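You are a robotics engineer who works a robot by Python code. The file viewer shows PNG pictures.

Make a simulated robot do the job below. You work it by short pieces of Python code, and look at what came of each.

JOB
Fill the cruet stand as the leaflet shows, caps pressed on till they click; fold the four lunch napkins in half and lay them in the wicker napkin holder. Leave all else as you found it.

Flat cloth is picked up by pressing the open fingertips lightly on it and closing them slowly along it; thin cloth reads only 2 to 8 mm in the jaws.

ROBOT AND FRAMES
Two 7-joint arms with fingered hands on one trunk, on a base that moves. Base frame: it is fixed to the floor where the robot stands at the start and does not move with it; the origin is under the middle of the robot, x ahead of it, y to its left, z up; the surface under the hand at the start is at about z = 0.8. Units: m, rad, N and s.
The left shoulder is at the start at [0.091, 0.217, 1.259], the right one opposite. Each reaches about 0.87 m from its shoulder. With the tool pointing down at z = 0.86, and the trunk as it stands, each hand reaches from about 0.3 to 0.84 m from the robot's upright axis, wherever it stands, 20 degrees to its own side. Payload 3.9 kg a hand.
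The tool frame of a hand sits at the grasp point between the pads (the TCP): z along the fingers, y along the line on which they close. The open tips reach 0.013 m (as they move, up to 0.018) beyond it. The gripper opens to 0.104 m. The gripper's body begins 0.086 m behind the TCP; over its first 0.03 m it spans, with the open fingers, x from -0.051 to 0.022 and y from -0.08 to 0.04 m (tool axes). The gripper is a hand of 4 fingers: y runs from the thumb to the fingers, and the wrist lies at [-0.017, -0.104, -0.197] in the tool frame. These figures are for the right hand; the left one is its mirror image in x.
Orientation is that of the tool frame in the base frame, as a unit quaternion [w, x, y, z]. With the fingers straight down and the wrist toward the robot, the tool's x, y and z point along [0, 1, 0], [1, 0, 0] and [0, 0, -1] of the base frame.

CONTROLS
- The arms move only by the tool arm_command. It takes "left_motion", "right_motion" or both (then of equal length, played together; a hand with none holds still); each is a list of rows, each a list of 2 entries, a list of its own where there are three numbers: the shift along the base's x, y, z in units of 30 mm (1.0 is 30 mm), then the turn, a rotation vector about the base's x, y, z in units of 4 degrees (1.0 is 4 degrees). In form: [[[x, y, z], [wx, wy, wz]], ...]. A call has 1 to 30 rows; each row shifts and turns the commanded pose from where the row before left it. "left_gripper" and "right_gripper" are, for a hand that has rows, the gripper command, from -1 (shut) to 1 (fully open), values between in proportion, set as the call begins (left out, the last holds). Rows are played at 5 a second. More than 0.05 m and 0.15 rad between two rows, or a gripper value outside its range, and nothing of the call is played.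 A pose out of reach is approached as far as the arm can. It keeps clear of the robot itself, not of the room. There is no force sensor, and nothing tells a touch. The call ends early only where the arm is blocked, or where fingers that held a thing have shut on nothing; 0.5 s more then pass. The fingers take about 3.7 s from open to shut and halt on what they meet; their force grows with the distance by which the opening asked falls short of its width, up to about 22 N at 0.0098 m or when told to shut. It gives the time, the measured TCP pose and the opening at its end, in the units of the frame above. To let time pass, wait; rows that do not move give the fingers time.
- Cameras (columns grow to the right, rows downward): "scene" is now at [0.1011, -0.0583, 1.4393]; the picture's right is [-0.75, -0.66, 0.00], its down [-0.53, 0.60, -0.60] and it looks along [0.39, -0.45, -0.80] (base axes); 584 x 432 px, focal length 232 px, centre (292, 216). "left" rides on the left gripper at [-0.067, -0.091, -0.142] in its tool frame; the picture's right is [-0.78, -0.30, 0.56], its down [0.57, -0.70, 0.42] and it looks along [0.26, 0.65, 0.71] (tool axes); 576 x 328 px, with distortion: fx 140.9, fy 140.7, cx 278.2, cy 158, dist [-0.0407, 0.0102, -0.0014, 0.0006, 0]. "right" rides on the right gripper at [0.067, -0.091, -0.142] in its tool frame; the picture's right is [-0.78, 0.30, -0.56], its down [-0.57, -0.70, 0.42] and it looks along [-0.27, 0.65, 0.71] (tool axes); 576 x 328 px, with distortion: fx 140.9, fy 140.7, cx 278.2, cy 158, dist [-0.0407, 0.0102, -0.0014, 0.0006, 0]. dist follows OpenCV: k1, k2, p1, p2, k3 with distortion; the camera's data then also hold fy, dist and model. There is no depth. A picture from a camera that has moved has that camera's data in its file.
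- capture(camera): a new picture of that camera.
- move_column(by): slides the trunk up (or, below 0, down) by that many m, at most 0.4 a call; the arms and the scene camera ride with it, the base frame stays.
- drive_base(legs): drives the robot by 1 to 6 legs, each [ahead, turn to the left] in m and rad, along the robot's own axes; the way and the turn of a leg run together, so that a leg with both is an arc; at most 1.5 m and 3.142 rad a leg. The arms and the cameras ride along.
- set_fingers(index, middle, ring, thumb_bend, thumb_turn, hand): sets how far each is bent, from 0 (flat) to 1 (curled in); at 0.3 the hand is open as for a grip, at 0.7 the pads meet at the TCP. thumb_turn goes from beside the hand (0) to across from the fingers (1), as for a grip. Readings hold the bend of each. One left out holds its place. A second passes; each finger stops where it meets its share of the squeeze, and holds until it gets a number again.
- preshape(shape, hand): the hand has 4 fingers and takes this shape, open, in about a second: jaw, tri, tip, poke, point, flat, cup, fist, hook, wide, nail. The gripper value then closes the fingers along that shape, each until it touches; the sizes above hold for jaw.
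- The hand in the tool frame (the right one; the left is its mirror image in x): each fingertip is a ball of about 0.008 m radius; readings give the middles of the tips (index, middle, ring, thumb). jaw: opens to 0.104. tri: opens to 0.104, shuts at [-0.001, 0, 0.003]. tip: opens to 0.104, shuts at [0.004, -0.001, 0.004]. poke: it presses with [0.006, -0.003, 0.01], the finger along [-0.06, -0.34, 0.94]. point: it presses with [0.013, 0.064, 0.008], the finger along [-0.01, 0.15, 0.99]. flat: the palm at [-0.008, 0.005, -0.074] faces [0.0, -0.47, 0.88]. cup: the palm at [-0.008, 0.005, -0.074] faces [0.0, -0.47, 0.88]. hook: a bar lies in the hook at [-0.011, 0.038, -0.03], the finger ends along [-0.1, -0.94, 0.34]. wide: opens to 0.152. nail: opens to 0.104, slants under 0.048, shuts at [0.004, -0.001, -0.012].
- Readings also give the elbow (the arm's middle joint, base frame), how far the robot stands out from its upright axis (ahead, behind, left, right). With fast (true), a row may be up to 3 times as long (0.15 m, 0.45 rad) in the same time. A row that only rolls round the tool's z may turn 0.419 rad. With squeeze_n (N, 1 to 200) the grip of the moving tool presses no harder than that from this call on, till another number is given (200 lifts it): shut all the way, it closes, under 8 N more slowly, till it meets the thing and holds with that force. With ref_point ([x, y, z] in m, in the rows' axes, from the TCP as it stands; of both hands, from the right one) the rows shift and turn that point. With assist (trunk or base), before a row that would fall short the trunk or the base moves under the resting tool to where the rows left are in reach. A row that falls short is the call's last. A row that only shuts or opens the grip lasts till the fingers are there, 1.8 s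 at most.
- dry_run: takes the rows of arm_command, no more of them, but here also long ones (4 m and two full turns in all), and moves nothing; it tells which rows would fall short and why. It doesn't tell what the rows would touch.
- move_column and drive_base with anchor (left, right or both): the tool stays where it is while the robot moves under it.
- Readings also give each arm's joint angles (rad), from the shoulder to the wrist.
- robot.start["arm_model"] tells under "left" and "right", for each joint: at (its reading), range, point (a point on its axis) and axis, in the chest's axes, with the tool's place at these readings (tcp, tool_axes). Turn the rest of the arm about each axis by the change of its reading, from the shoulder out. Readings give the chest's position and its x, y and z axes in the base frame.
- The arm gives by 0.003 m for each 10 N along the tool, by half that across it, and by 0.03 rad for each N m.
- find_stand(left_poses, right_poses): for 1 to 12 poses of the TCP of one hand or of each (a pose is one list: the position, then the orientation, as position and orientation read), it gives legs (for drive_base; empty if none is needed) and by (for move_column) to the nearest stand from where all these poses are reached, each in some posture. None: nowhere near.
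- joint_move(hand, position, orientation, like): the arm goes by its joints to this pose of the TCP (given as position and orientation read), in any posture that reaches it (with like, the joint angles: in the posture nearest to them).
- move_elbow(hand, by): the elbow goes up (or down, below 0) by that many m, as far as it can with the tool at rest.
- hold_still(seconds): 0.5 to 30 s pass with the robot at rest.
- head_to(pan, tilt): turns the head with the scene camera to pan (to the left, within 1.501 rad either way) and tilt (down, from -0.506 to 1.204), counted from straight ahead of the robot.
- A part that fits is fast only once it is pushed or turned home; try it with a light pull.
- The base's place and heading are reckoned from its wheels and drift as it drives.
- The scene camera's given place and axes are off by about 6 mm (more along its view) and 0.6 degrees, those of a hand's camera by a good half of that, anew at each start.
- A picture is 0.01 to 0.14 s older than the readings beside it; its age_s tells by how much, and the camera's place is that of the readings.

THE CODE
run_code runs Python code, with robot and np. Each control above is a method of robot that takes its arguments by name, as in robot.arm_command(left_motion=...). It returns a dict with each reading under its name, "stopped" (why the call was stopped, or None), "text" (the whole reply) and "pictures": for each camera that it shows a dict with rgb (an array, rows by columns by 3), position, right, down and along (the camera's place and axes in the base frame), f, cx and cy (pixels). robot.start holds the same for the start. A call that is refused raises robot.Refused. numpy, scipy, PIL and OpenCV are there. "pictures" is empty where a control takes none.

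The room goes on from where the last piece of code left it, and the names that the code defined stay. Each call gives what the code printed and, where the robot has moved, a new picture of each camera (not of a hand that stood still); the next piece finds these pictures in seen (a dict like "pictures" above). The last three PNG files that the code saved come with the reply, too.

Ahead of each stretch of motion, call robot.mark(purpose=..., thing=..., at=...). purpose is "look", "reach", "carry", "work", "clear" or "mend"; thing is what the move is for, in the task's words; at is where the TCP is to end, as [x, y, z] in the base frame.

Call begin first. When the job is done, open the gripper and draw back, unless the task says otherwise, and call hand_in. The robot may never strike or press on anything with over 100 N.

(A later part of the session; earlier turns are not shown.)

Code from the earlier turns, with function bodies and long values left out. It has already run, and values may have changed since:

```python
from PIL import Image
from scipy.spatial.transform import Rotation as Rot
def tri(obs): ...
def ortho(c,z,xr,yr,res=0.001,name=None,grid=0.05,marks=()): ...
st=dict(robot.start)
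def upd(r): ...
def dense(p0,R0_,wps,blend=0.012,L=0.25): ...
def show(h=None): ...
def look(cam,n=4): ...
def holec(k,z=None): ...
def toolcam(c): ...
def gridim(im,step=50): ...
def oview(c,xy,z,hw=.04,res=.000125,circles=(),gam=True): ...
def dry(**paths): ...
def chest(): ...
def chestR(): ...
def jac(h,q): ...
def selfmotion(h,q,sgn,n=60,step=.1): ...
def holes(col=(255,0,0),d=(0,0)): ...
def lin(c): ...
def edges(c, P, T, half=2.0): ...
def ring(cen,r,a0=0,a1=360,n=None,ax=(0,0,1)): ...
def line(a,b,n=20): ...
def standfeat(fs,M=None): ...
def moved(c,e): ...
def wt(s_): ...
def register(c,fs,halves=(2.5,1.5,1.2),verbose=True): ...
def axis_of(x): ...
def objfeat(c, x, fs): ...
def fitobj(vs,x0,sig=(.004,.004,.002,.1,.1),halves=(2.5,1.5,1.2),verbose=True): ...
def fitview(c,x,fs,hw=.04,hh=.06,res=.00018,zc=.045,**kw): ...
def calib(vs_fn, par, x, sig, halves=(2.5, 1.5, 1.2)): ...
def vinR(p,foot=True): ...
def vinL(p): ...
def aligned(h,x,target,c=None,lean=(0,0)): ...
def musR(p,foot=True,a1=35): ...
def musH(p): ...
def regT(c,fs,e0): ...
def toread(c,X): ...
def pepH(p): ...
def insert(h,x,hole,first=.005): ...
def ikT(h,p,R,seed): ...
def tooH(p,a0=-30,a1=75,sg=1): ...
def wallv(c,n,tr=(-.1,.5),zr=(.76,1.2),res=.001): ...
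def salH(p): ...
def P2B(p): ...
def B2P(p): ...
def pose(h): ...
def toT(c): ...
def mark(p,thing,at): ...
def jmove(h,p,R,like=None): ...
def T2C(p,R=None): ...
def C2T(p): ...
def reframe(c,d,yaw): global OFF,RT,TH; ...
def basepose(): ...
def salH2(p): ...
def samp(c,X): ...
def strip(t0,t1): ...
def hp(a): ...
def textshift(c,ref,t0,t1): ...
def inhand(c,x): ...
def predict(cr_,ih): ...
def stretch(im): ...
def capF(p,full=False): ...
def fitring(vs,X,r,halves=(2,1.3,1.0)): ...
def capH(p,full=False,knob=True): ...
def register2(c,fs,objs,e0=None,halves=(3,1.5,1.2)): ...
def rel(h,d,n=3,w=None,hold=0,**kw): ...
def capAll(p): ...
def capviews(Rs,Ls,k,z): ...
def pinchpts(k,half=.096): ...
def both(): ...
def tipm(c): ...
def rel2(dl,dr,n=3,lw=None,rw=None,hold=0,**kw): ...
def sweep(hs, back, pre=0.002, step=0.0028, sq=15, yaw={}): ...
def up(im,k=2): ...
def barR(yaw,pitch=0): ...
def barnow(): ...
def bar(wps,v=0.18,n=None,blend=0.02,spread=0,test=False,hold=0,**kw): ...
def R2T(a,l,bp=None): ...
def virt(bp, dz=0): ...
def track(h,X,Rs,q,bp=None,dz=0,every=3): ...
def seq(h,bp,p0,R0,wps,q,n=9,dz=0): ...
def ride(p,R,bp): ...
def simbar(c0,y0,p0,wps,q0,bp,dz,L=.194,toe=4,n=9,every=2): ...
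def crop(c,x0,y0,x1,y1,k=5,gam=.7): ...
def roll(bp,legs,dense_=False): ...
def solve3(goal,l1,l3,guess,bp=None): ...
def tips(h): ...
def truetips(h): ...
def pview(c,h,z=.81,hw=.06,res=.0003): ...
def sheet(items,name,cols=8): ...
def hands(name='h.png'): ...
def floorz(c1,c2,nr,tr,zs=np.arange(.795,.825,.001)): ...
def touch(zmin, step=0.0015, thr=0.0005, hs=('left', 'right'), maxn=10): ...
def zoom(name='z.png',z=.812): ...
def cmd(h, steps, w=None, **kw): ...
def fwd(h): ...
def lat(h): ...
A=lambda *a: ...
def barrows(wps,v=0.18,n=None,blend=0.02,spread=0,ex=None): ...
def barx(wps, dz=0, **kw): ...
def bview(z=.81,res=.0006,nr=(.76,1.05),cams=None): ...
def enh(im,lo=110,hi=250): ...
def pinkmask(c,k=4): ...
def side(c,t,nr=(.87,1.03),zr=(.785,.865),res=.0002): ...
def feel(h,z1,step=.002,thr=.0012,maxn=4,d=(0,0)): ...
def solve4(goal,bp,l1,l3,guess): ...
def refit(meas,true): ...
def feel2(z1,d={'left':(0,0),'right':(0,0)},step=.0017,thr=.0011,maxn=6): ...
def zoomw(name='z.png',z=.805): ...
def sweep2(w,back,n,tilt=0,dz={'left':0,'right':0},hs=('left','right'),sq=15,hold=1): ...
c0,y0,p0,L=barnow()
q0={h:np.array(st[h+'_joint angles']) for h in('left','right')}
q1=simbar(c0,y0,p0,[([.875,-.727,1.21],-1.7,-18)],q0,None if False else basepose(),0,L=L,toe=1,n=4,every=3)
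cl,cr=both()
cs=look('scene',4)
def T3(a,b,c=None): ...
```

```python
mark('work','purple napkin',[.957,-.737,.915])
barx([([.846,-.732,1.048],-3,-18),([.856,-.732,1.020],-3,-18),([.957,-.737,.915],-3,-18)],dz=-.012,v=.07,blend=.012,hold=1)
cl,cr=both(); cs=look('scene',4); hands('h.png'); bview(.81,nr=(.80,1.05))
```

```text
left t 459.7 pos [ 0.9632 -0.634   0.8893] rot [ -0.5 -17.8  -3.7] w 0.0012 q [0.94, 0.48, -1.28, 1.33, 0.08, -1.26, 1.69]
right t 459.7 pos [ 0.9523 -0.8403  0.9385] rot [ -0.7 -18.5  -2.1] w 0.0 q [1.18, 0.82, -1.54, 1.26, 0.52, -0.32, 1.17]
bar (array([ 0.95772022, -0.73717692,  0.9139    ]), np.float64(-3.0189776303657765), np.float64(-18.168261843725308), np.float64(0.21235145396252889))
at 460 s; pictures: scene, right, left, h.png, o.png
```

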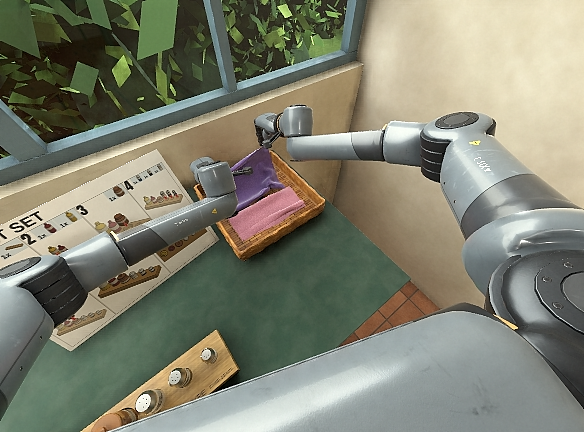

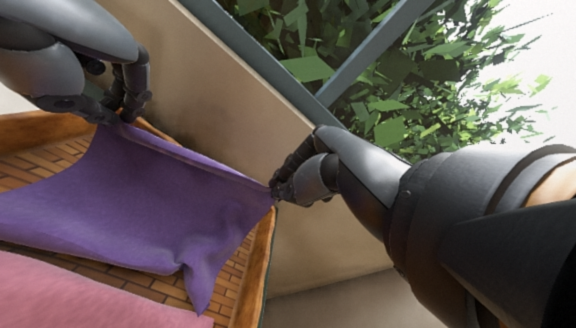

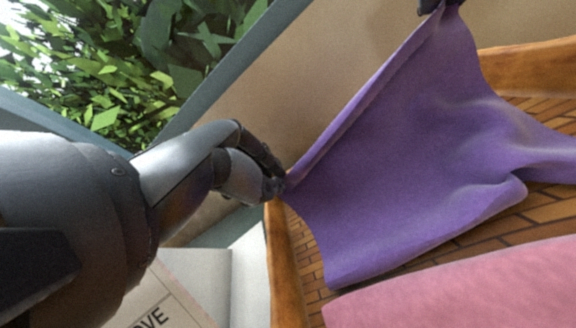

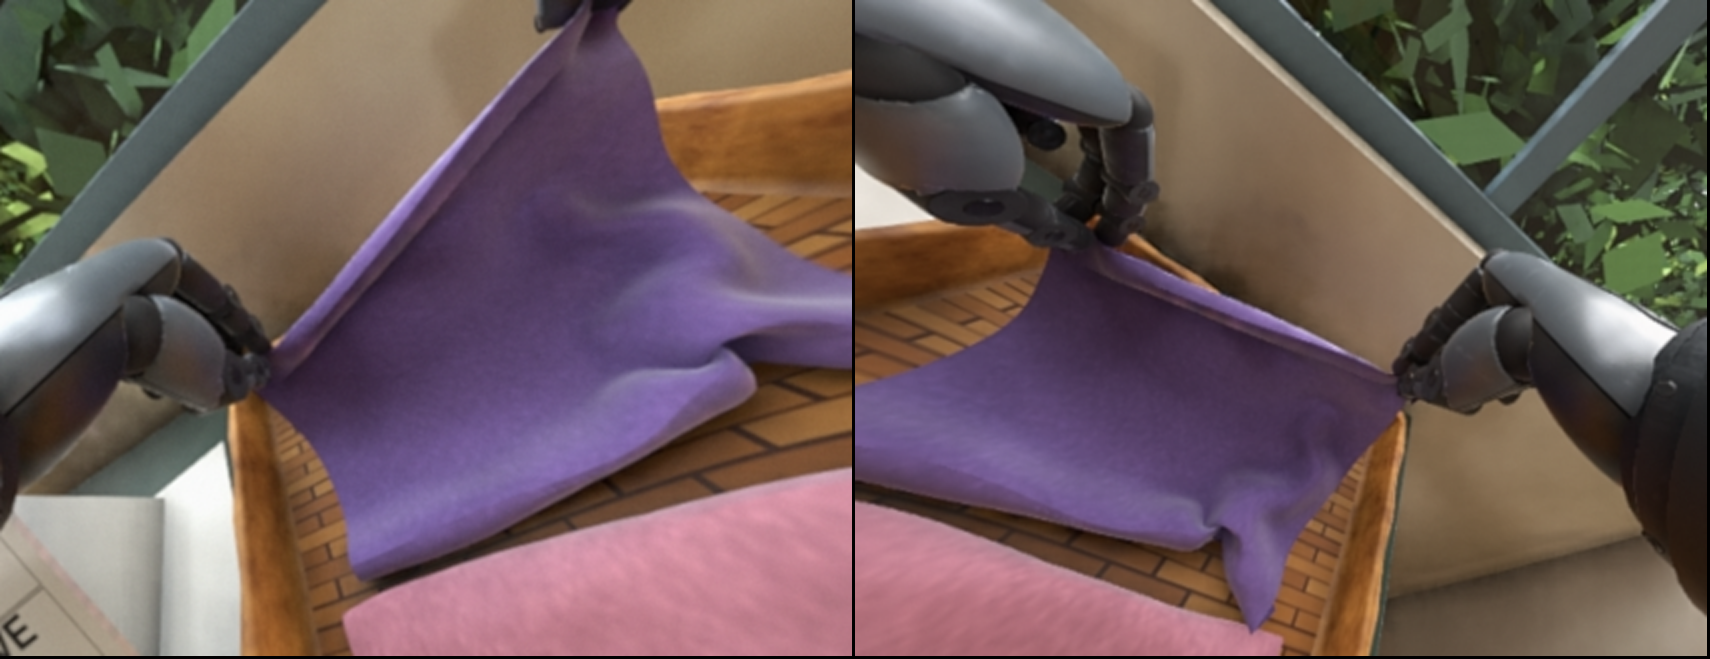

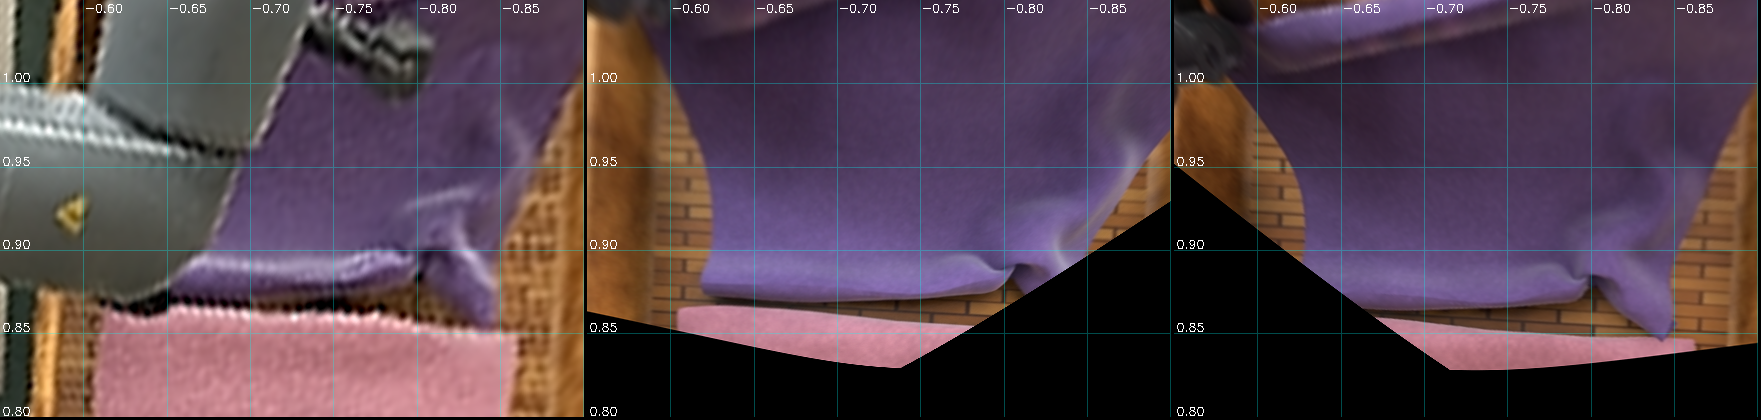

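```python
mark('mend','purple napkin',[.80,-.729,1.062])
bar([([.975,-.738,.985],-3,-18),([.975,-.738,1.03],-3,-18),([.93,-.736,1.062],-3,-16),([.80,-.729,1.062],-3,-12)],v=.10,blend=.025,hold=2)
cl,cr=both(); cs=look('scene',4); hands('h.png'); Image.fromarray(crop(cs,170,100,400,300,k=4,gam=1)).save('s.png')
```

```text
left t 464.3 pos [ 0.8028 -0.626   1.0366] rot [ -0.4 -11.8  -3.9] w 0.0012 q [0.97, 0.55, -1.12, 2.01, 0.26, -1.89, 1.64]
right t 464.3 pos [ 0.7973 -0.8323  1.0864] rot [ -0.4 -12.5  -2.3] w 0.0 q [1.59, 1.47, -1.74, 2.1, 0.88, -0.56, 1.08]
bar (array([ 0.8000368 , -0.72917266,  1.0615    ]), np.float64(-1.5253273220346755), np.float64(-12.173828911544973), np.float64(0.2123453319477499))
at 465 s; pictures: scene, right, left, h.png, s.png
```

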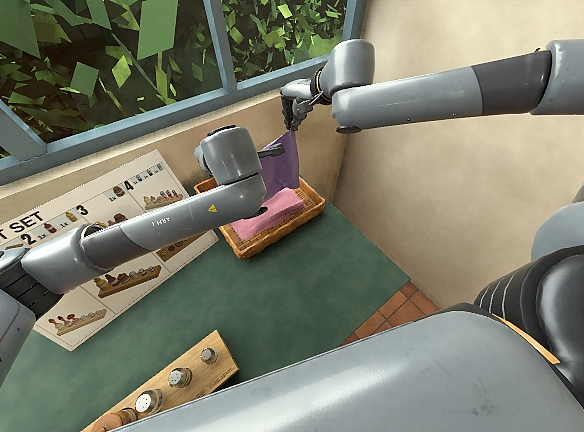

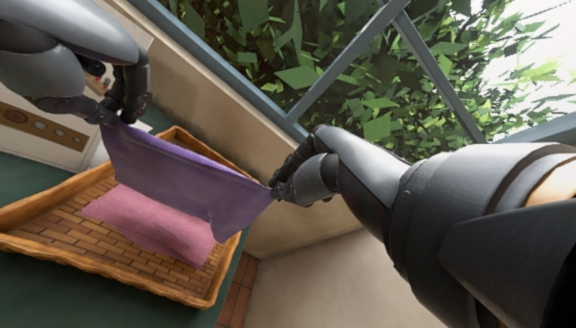

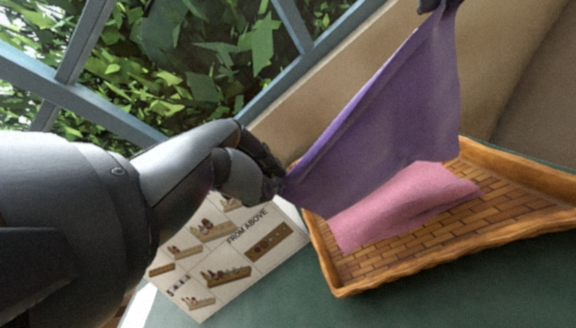

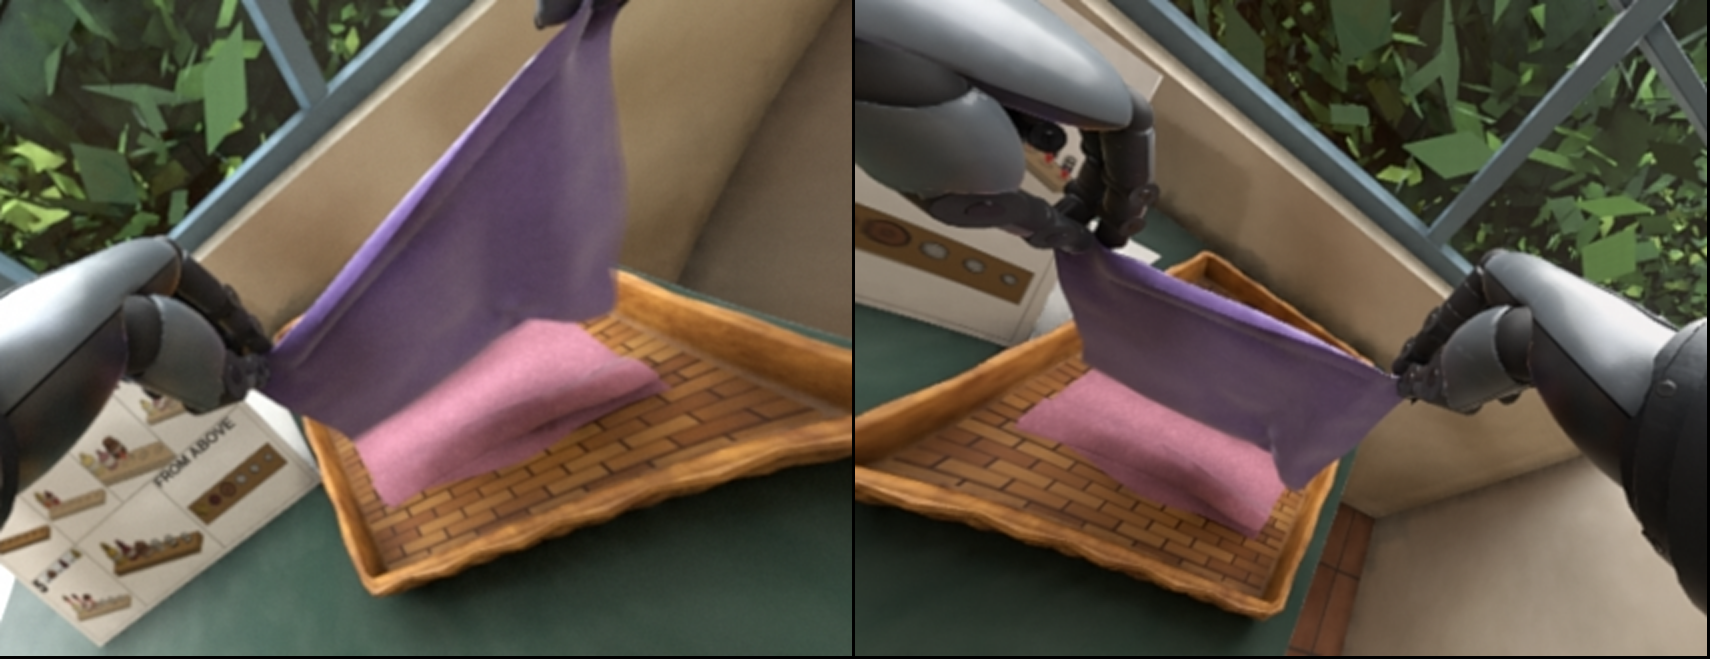

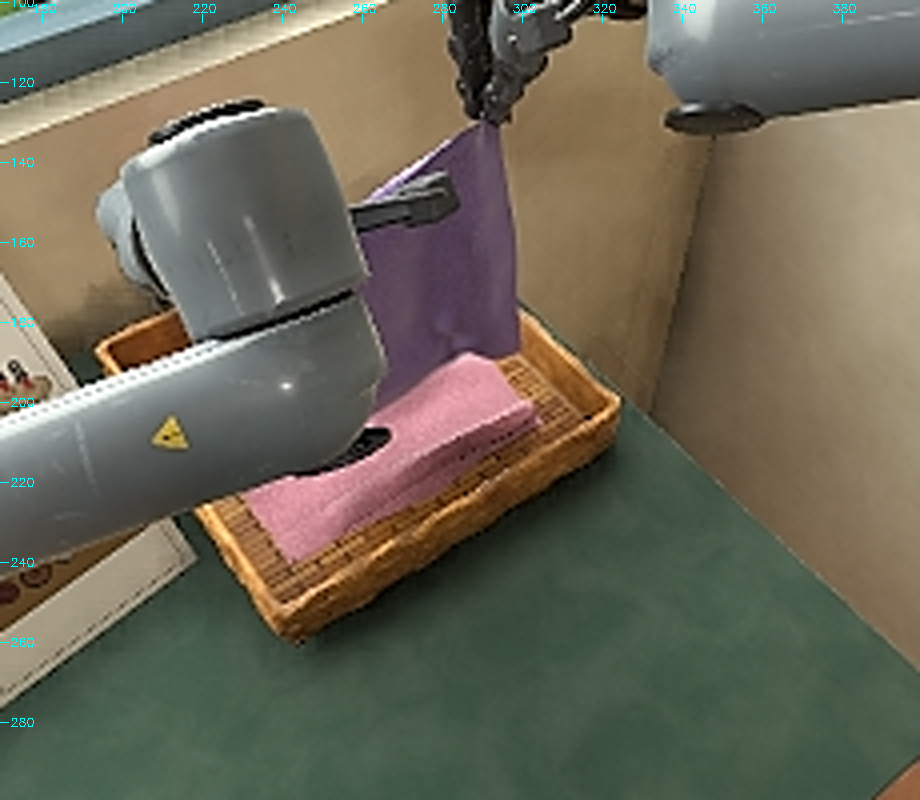

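```python
import time; time.sleep(1.5)
cl=look('left',3); cr=look('right',3); cs=look('scene',2)
sheet([crop(cl,290,110,480,250,k=4),crop(cr,80,130,270,270,k=4)],'z2.png',2)
print(st['time'])
```

```text
464.3
at 466 s; pictures: z2.png
```

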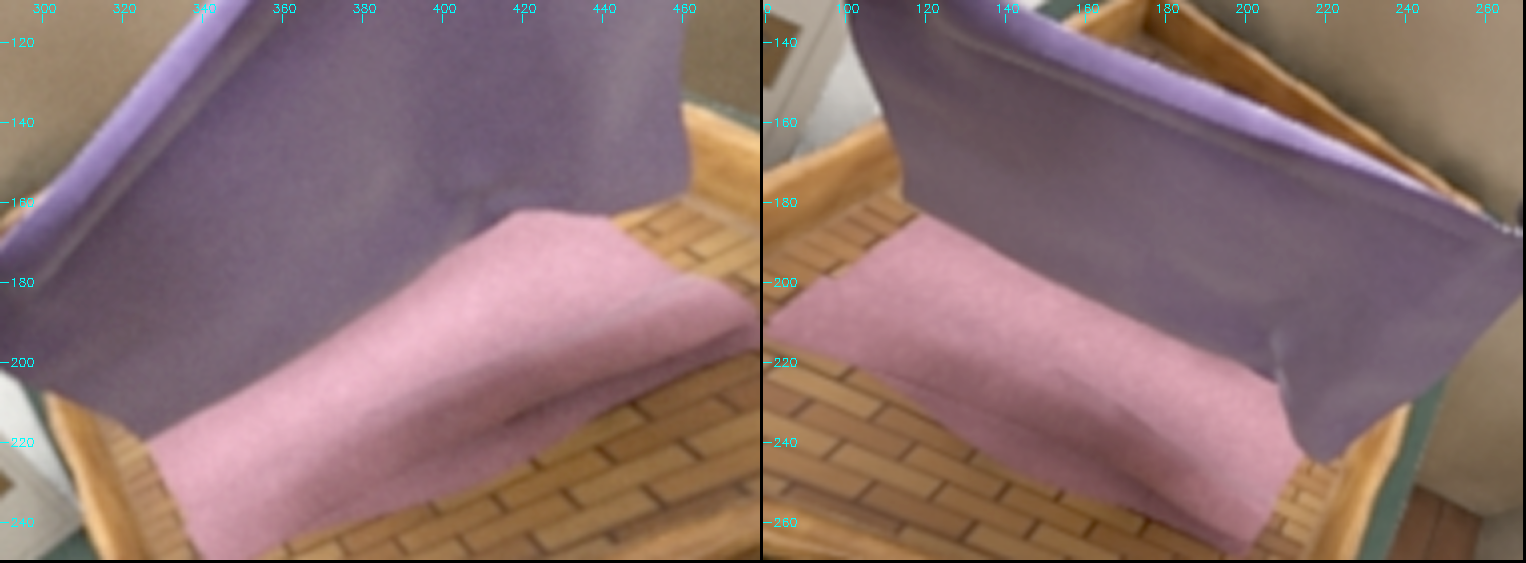

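```python
T3((461.5,157),(220,245),(299,187.5)); T3((326,219.5),(115,180)); T3((418,162),(207.5,225.5))
# match the lower outline between the two hand cameras
def outline(c,x0,x1,y0,y1):
    im=c['rgb'].astype(float); P=[]
    for x in range(x0,x1,6):
        col=im[y0:y1,x]; pu=(col[:,2]>col[:,1]+8)&(col[:,0]<col[:,2]+2)
        ii=np.nonzero(pu)[0]
        if len(ii): P.append((x,y0+ii.max()+.5))
    return np.array(P)
oL=outline(cl,328,460,120,235); oR=outline(cr,116,222,160,255)
fine=np.stack([np.interp(np.linspace(0,len(oR)-1,300),np.arange(len(oR)),oR[:,k]) for k in(0,1)],-1)
for p in oL:
    best=min(((np.abs(np.array(e)).sum(),X) for X,e in(tri([(cl,p),(cr,q)]) for q in fine[::2])),key=lambda a:a[0]); print(p,best[1],round(best[0],1))
```

```text
[ 0.785  -0.8544  0.8588] [[np.float64(0.2), np.float64(1.0)], [np.float64(0.2), np.float64(-0.8)], [np.float64(0.4), np.float64(-0.2)]]
[ 0.809  -0.6223  0.873 ] [[np.float64(0.8), np.float64(0.7)], [np.float64(0.5), np.float64(-1.0)]]
[ 0.8053 -0.8082  0.8754] [[np.float64(1.7), np.float64(0.8)], [np.float64(0.4), np.float64(-1.2)]]
[328.  173.5] [ 0.885  -0.6794  0.8899] 0.6
[334.  178.5] [ 0.8955 -0.6822  0.8486] 0.9
[340.  182.5] [ 0.907  -0.6884  0.7981] 1.4
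[346.  187.5] [ 0.9226 -0.6929  0.7352] 0.0
[352.  185.5] [ 0.8903 -0.7078  0.7809] 1.3
[358.  195.5] [ 0.9464 -0.7103  0.6038] 1.3
[364.  192.5] [ 0.9003 -0.7264  0.6893] 1.4
[370.  188.5] [ 0.8559 -0.7336  0.7892] 0.9
[376.  185.5] [ 3.9562 -1.9179 -5.883 ] 0.0
[382.  182.5] [ 1.3624 -1.0007 -0.3209] 0.0
[388.  178.5] [ 0.8079 -0.7537  0.8848] 0.0
[394.  174.5] [ 0.8159 -0.7702  0.8676] 0.0
[400.  169.5] [ 0.8052 -0.7744  0.8939] 0.0
[406.  163.5] [ 0.7908 -0.7735  0.9297] 0.0
[412.  164.5] [ 0.7947 -0.7838  0.9125] 3.1
[418.  160.5] [ 0.7841 -0.782   0.9377] 4.8
[424.  160.5] [ 0.7778 -0.7812  0.948 ] 9.9
[430.  160.5] [ 0.7719 -0.7804  0.9579] 15.1
[436.  157.5] [ 0.7657 -0.7792  0.9725] 17.6
[442.  155.5] [ 0.7606 -0.7783  0.9833] 21.0
[448.  153.5] [ 0.7562 -0.7774  0.9927] 24.3
[454.  153.5] [ 0.7526 -0.7767  0.9987] 29.4
at 466 s; pictures: none, as the robot has not moved
```

```python
wps=[([.74,-.727,1.068],-3,-20),([.648,-.722,1.062],-3,-32),([.648,-.722,1.012],-3,-32),([.72,-.725,1.006],-3,-24),([.775,-.728,1.006],-3,-16)]
d,P=bar(wps,v=.09,blend=.02,test=True)
for h in P: track(h,P[h][0],P[h][1],np.array(st[h+'_joint angles']),every=3)
```

```text
DRY 23 every row is in reach
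left fingertips at the last pose, as now bent (base frame): [[0.515, -0.88, 0.98], [0.519, -0.861, 0.98], [0.502, -0.832, 1.042], [0.505, -0.867, 0.98]]
right fingertips at the last pose, as now bent (base frame): [[0.425, -1.05, 1.028], [0.419, -1.067, 1.028], [0.388, -1.074, 1.091], [0.414, -1.055, 1.026]]
l 0 tcp [ 0.803 -0.626  1.037] e0.000 elb [ 0.71 -0.27  1.12] wr [ 0.66 -0.6   1.21] q [ 0.97  0.55 -1.13  2.01  0.26 -1.89  1.64] mg0.12
l 3 tcp [ 0.775 -0.625  1.04 ] e0.000 elb [ 0.71 -0.27  1.12] wr [ 0.62 -0.6   1.2 ] q [ 0.97  0.53 -1.2   2.08  0.18 -1.95  1.68] mg0.05
l 6 tcp [ 0.732 -0.623  1.042] e0.000 elb [ 0.74 -0.29  1.2 ] wr [ 0.56 -0.59  1.19] q [ 1.3   0.6  -1.52  2.22  0.38 -2.01  2.06] mg0.00
l 9 tcp [ 0.688 -0.621  1.039] e0.000 elb [ 0.73 -0.35  1.3 ] wr [ 0.51 -0.59  1.16] q [ 1.71  0.49 -1.82  2.31  0.69 -2.01  2.5 ] mg0.00
l 12 tcp [ 0.664 -0.619  1.017] e0.000 elb [ 0.7  -0.4   1.32] wr [ 0.47 -0.59  1.13] q [ 1.83  0.33 -1.94  2.29  0.81 -2.01  2.71] mg0.00
l 15 tcp [ 0.68  -0.62   0.989] e0.000 elb [ 0.71 -0.4   1.31] wr [ 0.49 -0.59  1.11] q [ 1.8   0.34 -2.    2.24  0.75 -1.92  2.71] mg0.09
l 18 tcp [ 0.723 -0.622  0.983] e0.000 elb [ 0.72 -0.36  1.33] wr [ 0.55 -0.59  1.12] q [ 1.81  0.46 -2.03  2.21  0.71 -1.73  2.61] mg0.28
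l 21 tcp [ 0.767 -0.624  0.981] e0.000 elb [ 0.73 -0.33  1.34] wr [ 0.61 -0.59  1.14] q [ 1.81  0.59 -2.03  2.15  0.72 -1.52  2.47] mg0.37
l 23 tcp [ 0.782 -0.625  0.981] e0.000 elb [ 0.73 -0.32  1.34] wr [ 0.63 -0.59  1.14] q [ 1.81  0.63 -2.02  2.12  0.74 -1.46  2.42] mg0.40
r 0 tcp [ 0.797 -0.832  1.086] e0.000 elb [ 0.32 -0.94  1.34] wr [ 0.65 -0.84  1.26] q [ 1.58  1.47 -1.74  2.1   0.88 -0.56  1.08] mg0.41
r 3 tcp [ 0.763 -0.831  1.09 ] e0.000 elb [ 0.28 -0.94  1.33] wr [ 0.61 -0.84  1.25] q [ 1.5   1.61 -1.71  2.24  0.65 -0.53  1.24] mg0.28
r 6 tcp [ 0.712 -0.829  1.091] e0.000 elb [ 0.22 -0.93  1.33] wr [ 0.54 -0.83  1.23] q [ 1.34  1.82 -1.69  2.39  0.23 -0.44  1.53] mg0.13
r 9 tcp [ 0.663 -0.826  1.087] e0.000 elb [ 0.17 -0.91  1.34] wr [ 0.48 -0.83  1.21] q [ 1.27  2.02 -1.78  2.44 -0.44 -0.33  2.06] mg0.08
r 12 tcp [ 0.636 -0.825  1.064] e0.000 elb [ 0.15 -0.9   1.34] wr [ 0.44 -0.83  1.17] q [ 1.31  2.07 -1.93  2.41 -0.96 -0.34  2.49] mg0.10
r 15 tcp [ 0.654 -0.825  1.036] e0.000 elb [ 0.18 -0.92  1.33] wr [ 0.46 -0.83  1.15] q [ 1.3   1.94 -1.95  2.34 -0.87 -0.4   2.4 ] mg0.17
r 18 tcp [ 0.701 -0.828  1.031] e0.000 elb [ 0.23 -0.93  1.32] wr [ 0.52 -0.83  1.16] q [ 1.42  1.76 -1.99  2.27 -0.42 -0.41  2.07] mg0.24
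r 21 tcp [ 0.751 -0.83   1.031] e0.000 elb [ 0.29 -0.94  1.34] wr [ 0.59 -0.84  1.18] q [ 1.65  1.56 -2.12  2.16  0.03 -0.41  1.8 ] mg0.35
r 23 tcp [ 0.768 -0.831  1.031] e0.000 elb [ 0.31 -0.93  1.35] wr [ 0.61 -0.84  1.19] q [ 1.73  1.49 -2.16  2.11  0.17 -0.4   1.74] mg0.40
at 466 s; pictures: scene
```

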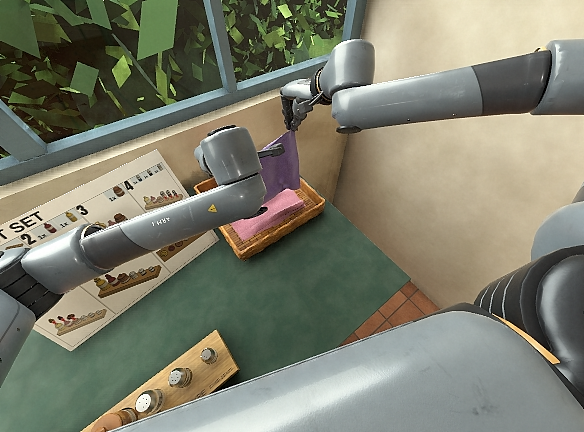

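```python
def sim2(wps,dz,n=10,every=2,bp=None,lift=True):
    c0,y0,p0,L=barnow(); R0=barR(y0,p0); cs_=c0+[0,0,dz if lift else 0]
    s,Q,sl=dense(cs_,R0,[(np.array(w[0],float),barR(w[1],w[2])) for w in wps],0)
    ss=np.linspace(0,s[-1]*.9999,n); C=np.stack([np.interp(ss,s,Q[:,k]) for k in range(3)],-1); RR=sl(ss)
    for h in('left','right'):
        p,R=pose(h); track(h,C+RR.apply(R0.T@(p-c0)),RR*Rot.from_matrix(R0.T@R),np.array(st[h+'_joint angles']),bp,dz,every)
sim2([([.648,-.722,1.062],-3,-20),([.648,-.722,1.012],-3,-20),([.775,-.728,1.006],-3,-16),([.965,-.737,.915],-3,-20),([.90,-.735,.85],-3,-5)],.10,n=22,every=2)
```

```text
l 0 tcp [ 0.803 -0.626  1.137] e0.000 elb [ 0.71 -0.27  1.22] wr [ 0.66 -0.6   1.31] q [ 0.97  0.55 -1.13  2.01  0.26 -1.89  1.64] mg0.12
l 2 tcp [ 0.752 -0.624  1.102] e0.000 elb [ 0.7  -0.27  1.2 ] wr [ 0.6  -0.6   1.27] q [ 0.92  0.51 -1.27  2.08  0.13 -1.95  1.74] mg0.06
l 4 tcp [ 0.702 -0.621  1.068] e0.000 elb [ 0.66 -0.27  1.15] wr [ 0.55 -0.59  1.22] q [ 0.75  0.39 -1.35  2.06 -0.13 -2.01  1.72] mg0.00
l 6 tcp [ 0.657 -0.619  1.03 ] e0.000 elb [ 0.62 -0.27  1.11] wr [ 0.49 -0.59  1.18] q [ 0.6   0.3  -1.44  2.   -0.36 -2.01  1.71] mg0.00
l 8 tcp [ 0.677 -0.62   0.986] e0.000 elb [ 0.62 -0.26  1.11] wr [ 0.52 -0.59  1.14] q [ 0.58  0.34 -1.45  1.9  -0.35 -1.88  1.77] mg0.13
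l 10 tcp [ 0.739 -0.623  0.983] e0.000 elb [ 0.64 -0.25  1.13] wr [ 0.58 -0.59  1.14] q [ 0.62  0.41 -1.35  1.85 -0.25 -1.74  1.73] mg0.27
l 12 tcp [ 0.799 -0.626  0.973] e0.000 elb [ 0.65 -0.25  1.14] wr [ 0.65 -0.59  1.13] q [ 0.67  0.44 -1.28  1.73 -0.16 -1.59  1.7 ] mg0.42
l 14 tcp [ 0.857 -0.629  0.946] e0.000 elb [ 0.66 -0.26  1.15] wr [ 0.7 -0.6  1.1] q [ 0.71  0.44 -1.27  1.54 -0.15 -1.41  1.72] mg0.59
l 16 tcp [ 0.914 -0.631  0.919] e0.000 elb [ 0.67 -0.27  1.15] wr [ 0.76 -0.6   1.07] q [ 0.77  0.4  -1.28  1.29 -0.13 -1.23  1.75] mg0.78
l 18 tcp [ 0.971 -0.634  0.891] e0.000 elb [ 0.67 -0.31  1.16] wr [ 0.81 -0.6   1.04] q [ 0.84  0.3  -1.31  0.95 -0.12 -1.01  1.8 ] mg0.70
l 20 tcp [ 0.927 -0.633  0.847] e0.000 elb [ 0.66 -0.31  1.15] wr [ 0.79 -0.6   1.02] q [ 0.79  0.27 -1.3   0.98  0.01 -1.01  1.72] mg0.67
l 21 tcp [ 0.902 -0.632  0.825] e0.000 elb [ 0.65 -0.31  1.14] wr [ 0.78 -0.6   1.01] q [ 0.76  0.26 -1.29  0.98  0.08 -1.01  1.68] mg0.66
r 0 tcp [ 0.797 -0.832  1.186] e0.000 elb [ 0.32 -0.94  1.44] wr [ 0.65 -0.84  1.36] q [ 1.58  1.47 -1.74  2.1   0.88 -0.56  1.08] mg0.41
r 2 tcp [ 0.742 -0.83   1.152] e0.000 elb [ 0.27 -0.94  1.42] wr [ 0.59 -0.84  1.31] q [ 1.39  1.63 -1.72  2.26  0.5  -0.5   1.32] mg0.25
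r 4 tcp [ 0.688 -0.827  1.117] e0.000 elb [ 0.23 -0.94  1.41] wr [ 0.53 -0.83  1.27] q [ 1.16  1.77 -1.69  2.34  0.01 -0.43  1.64] mg0.17
r 6 tcp [ 0.639 -0.825  1.079] e0.000 elb [ 0.2  -0.93  1.41] wr [ 0.47 -0.83  1.23] q [ 0.96  1.85 -1.68  2.33 -0.56 -0.39  2.09] mg0.18
r 8 tcp [ 0.66  -0.826  1.036] e0.000 elb [ 0.23 -0.94  1.38] wr [ 0.49 -0.83  1.19] q [ 0.93  1.68 -1.7   2.2  -0.6  -0.44  2.12] mg0.32
r 10 tcp [ 0.723 -0.829  1.033] e0.000 elb [ 0.29 -0.95  1.37] wr [ 0.56 -0.84  1.19] q [ 1.11  1.5  -1.78  2.06 -0.3  -0.44  1.94] mg0.45
r 12 tcp [ 0.785 -0.832  1.023] e0.000 elb [ 0.35 -0.94  1.35] wr [ 0.63 -0.84  1.18] q [ 1.2   1.3  -1.81  1.86 -0.14 -0.41  1.87] mg0.65
r 14 tcp [ 0.841 -0.834  0.995] e0.000 elb [ 0.39 -0.93  1.32] wr [ 0.68 -0.84  1.15] q [ 1.16  1.1  -1.75  1.6  -0.16 -0.36  1.9 ] mg0.81
r 16 tcp [ 0.898 -0.837  0.968] e0.000 elb [ 0.43 -0.9   1.28] wr [ 0.73 -0.84  1.12] q [ 1.1   0.89 -1.68  1.28 -0.18 -0.26  1.9 ] mg0.89
r 18 tcp [ 0.954 -0.84   0.941] e0.000 elb [ 0.47 -0.85  1.23] wr [ 0.79 -0.85  1.09] q [ 1.03  0.61 -1.55  0.85 -0.22 -0.1   1.84] mg0.81
r 20 tcp [ 0.918 -0.839  0.897] e0.000 elb [ 0.49 -0.85  1.26] wr [ 0.78 -0.85  1.07] q [ 1.17  0.62 -1.93  0.89  0.02 -0.08  1.94] mg0.63
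r 21 tcp [ 0.898 -0.838  0.875] e0.000 elb [ 0.5  -0.84  1.27] wr [ 0.77 -0.85  1.06] q [ 1.23  0.59 -2.11  0.89  0.12 -0.04  1.99] mg0.45
at 466 s; pictures: none, as the robot has not moved
```

```python
mark('mend','purple napkin',[.648,-.68,1.008])
r=upd(robot.drive_base(legs=[[-.16,0]])); print(basepose()); c0,y0,p0,L=barnow(); print(c0)
bar([([.646,-.675,1.04],-2,-13),([.652,-.682,1.008],-3,-14)],v=.08,hold=1)
cl,cr=both(); cs=look('scene',3); hands('h.png'); Image.fromarray(crop(cs,170,100,400,300,k=4,gam=1)).save('s.png')
```

```text
[ 0.13889665 -0.35475076 -0.40027189]
[ 0.65079768 -0.66644679  1.06275   ]
left t 469.9 pos [ 0.6587 -0.5795  0.9826] rot [ -0.7 -13.2  -4.9] w 0.0012 q [0.93, 0.51, -1.22, 1.9, 0.16, -1.78, 1.68]
right t 469.9 pos [ 0.6473 -0.7849  1.0319] rot [ -0.5 -14.1  -3.4] w 0.0 q [1.39, 1.44, -1.7, 2.04, 0.59, -0.48, 1.25]
bar (array([ 0.6530263 , -0.68220252,  1.00725   ]), np.float64(-3.1837159056199633), np.float64(-13.664033275502051), np.float64(0.21156755422323145))
at 470 s; pictures: scene, right, left, h.png, s.png
```

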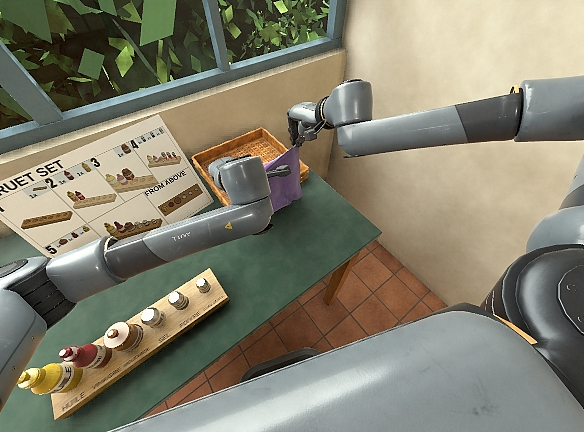

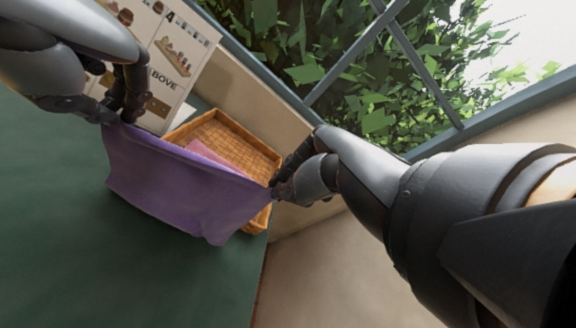

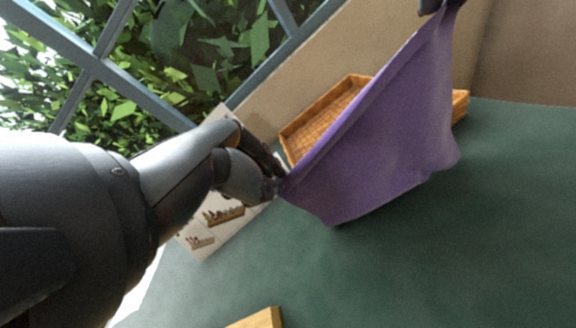

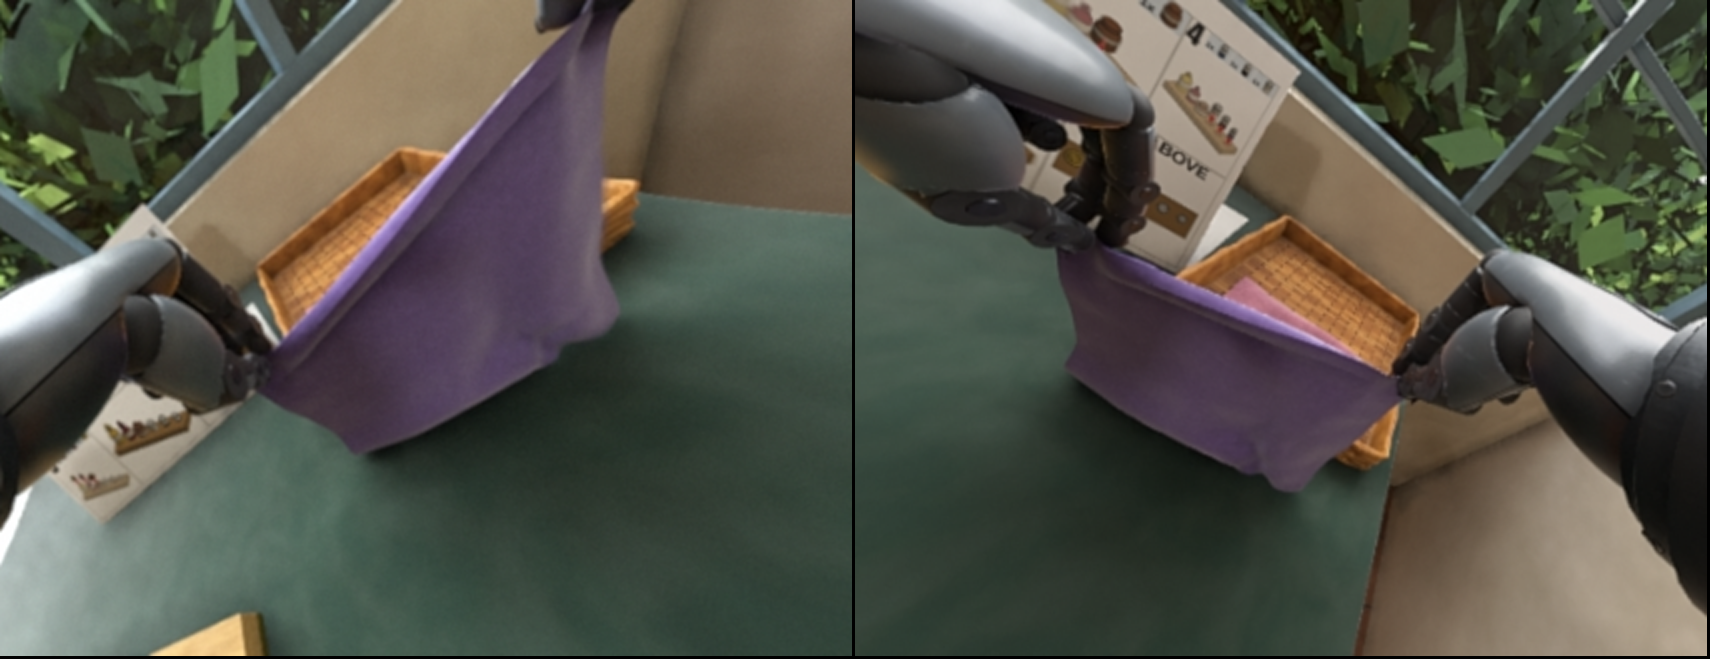

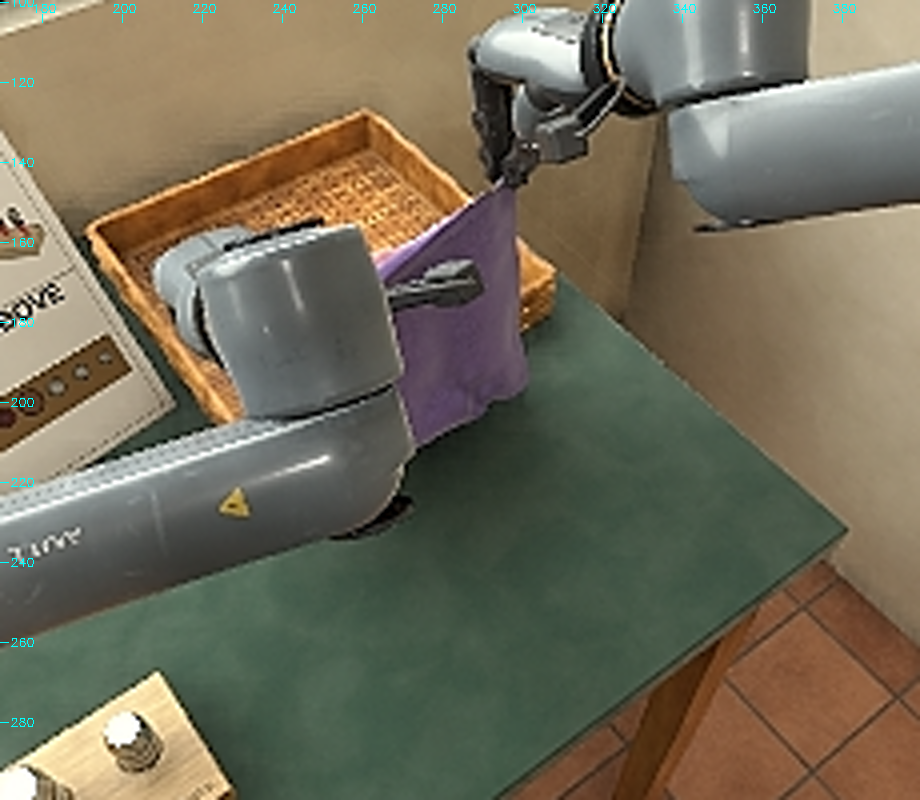

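```python
mark('mend','purple napkin',[.778,-.734,1.008])
r=upd(robot.drive_base(legs=[[.135,0]])); print(basepose(),barnow())
cl,cr=both(); cs=look('scene',3); hands('h.png'); Image.fromarray(crop(cs,170,100,400,300,k=4,gam=1)).save('s.png')
```

```text
[ 0.26746133 -0.41002763 -0.40227189] (array([ 0.78059137, -0.73641837,  1.00585   ]), np.float64(-3.271303121567273), np.float64(-13.743925417132417), np.float64(0.2116928199065808))
at 472 s; pictures: scene, right, left, h.png, s.png
```

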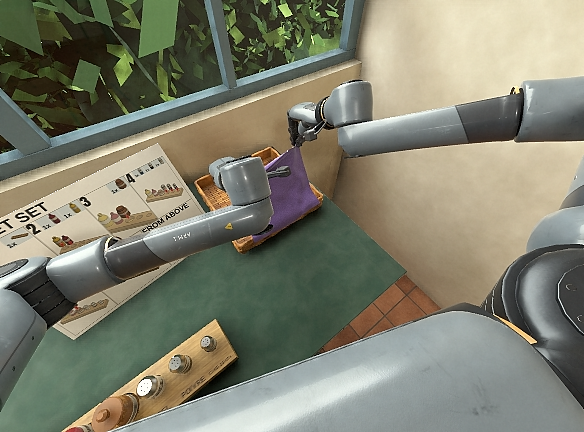

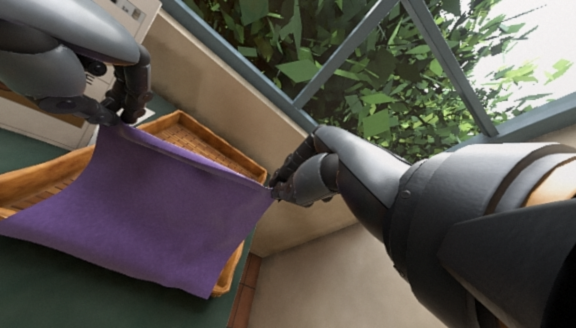

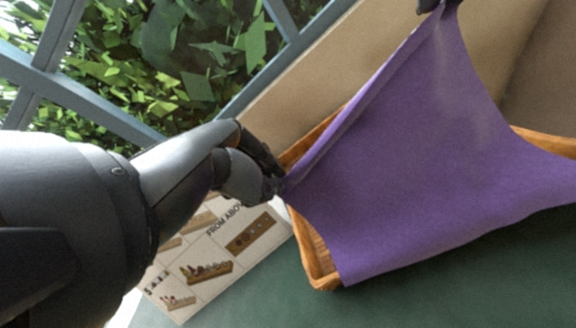

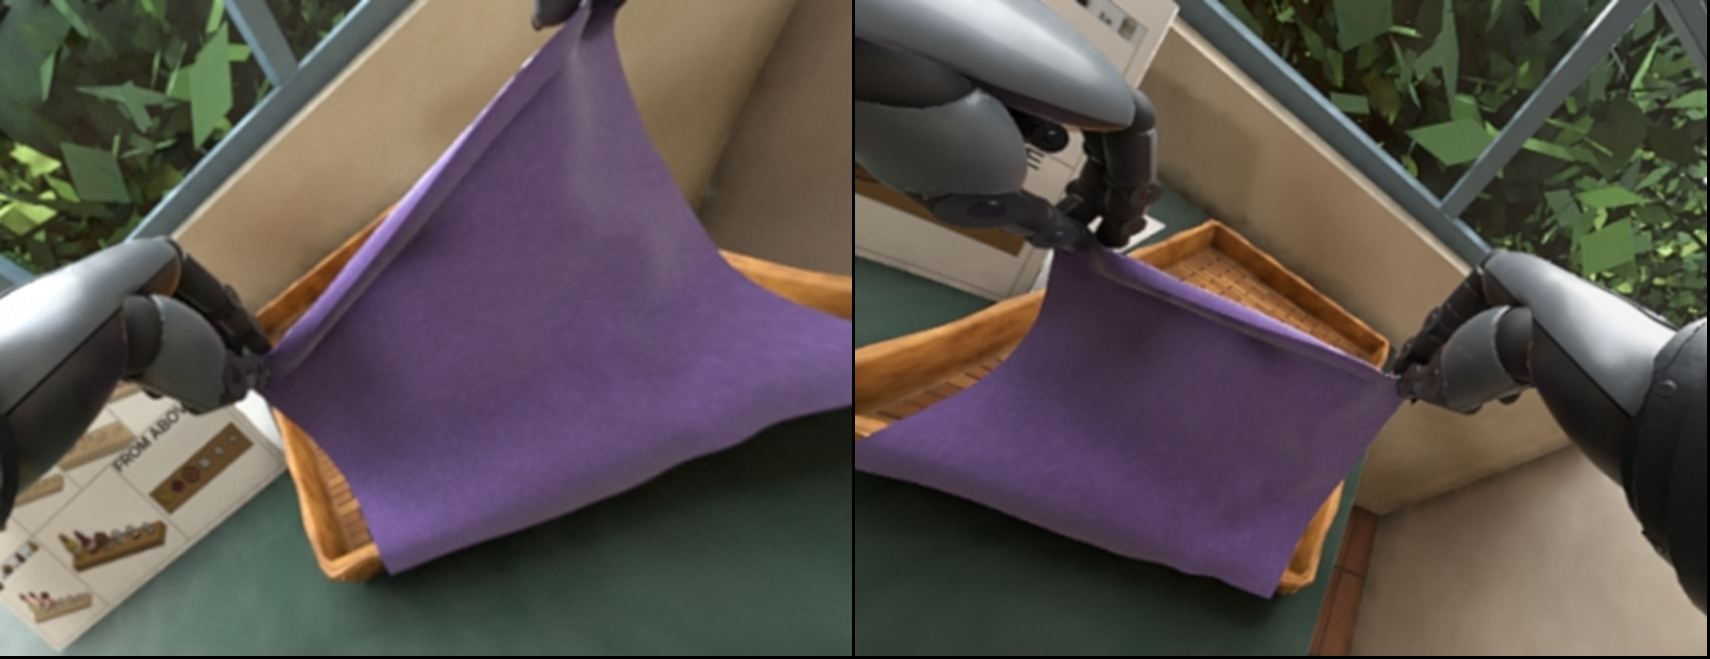

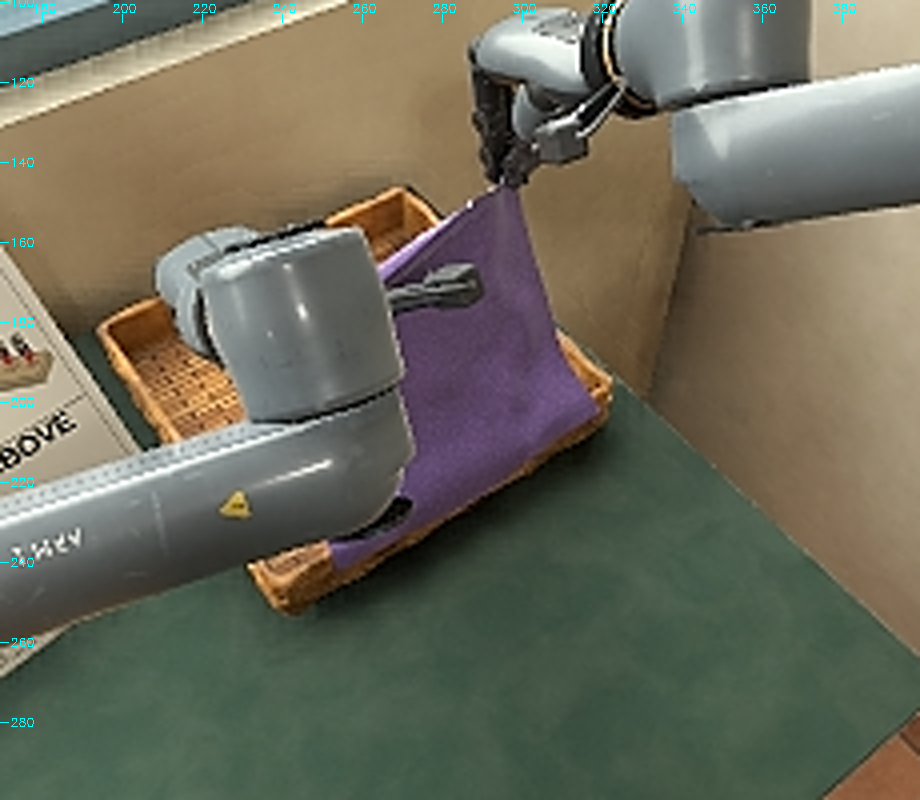

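```python
mark('work','purple napkin',[.875,-.735,1.012])
bar([([.825,-.736,1.012],-3,-16),([.85,-.736,1.018],-3,-17),([.875,-.736,1.012],-3,-18)],v=.05,hold=1)
cl,cr=both(); cs=look('scene',3); hands('h.png'); bview(.815,nr=(.68,1.0))
```

```text
left t 475.5 pos [ 0.8809 -0.6331  0.9883] rot [ -0.1 -17.5  -4.8] w 0.0012 q [0.99, 0.56, -1.2, 1.69, 0.16, -1.56, 1.61]
right t 475.5 pos [ 0.8661 -0.838   1.0374] rot [ -0.7 -18.5  -3.1] w 0.0 q [1.37, 1.18, -1.63, 1.72, 0.6, -0.44, 1.24]
bar (array([ 0.8734832 , -0.73558116,  1.01285   ]), np.float64(-4.141351422308751), np.float64(-17.997982915484272), np.float64(0.21124331942099386))
at 476 s; pictures: scene, right, left, h.png, o.png
```

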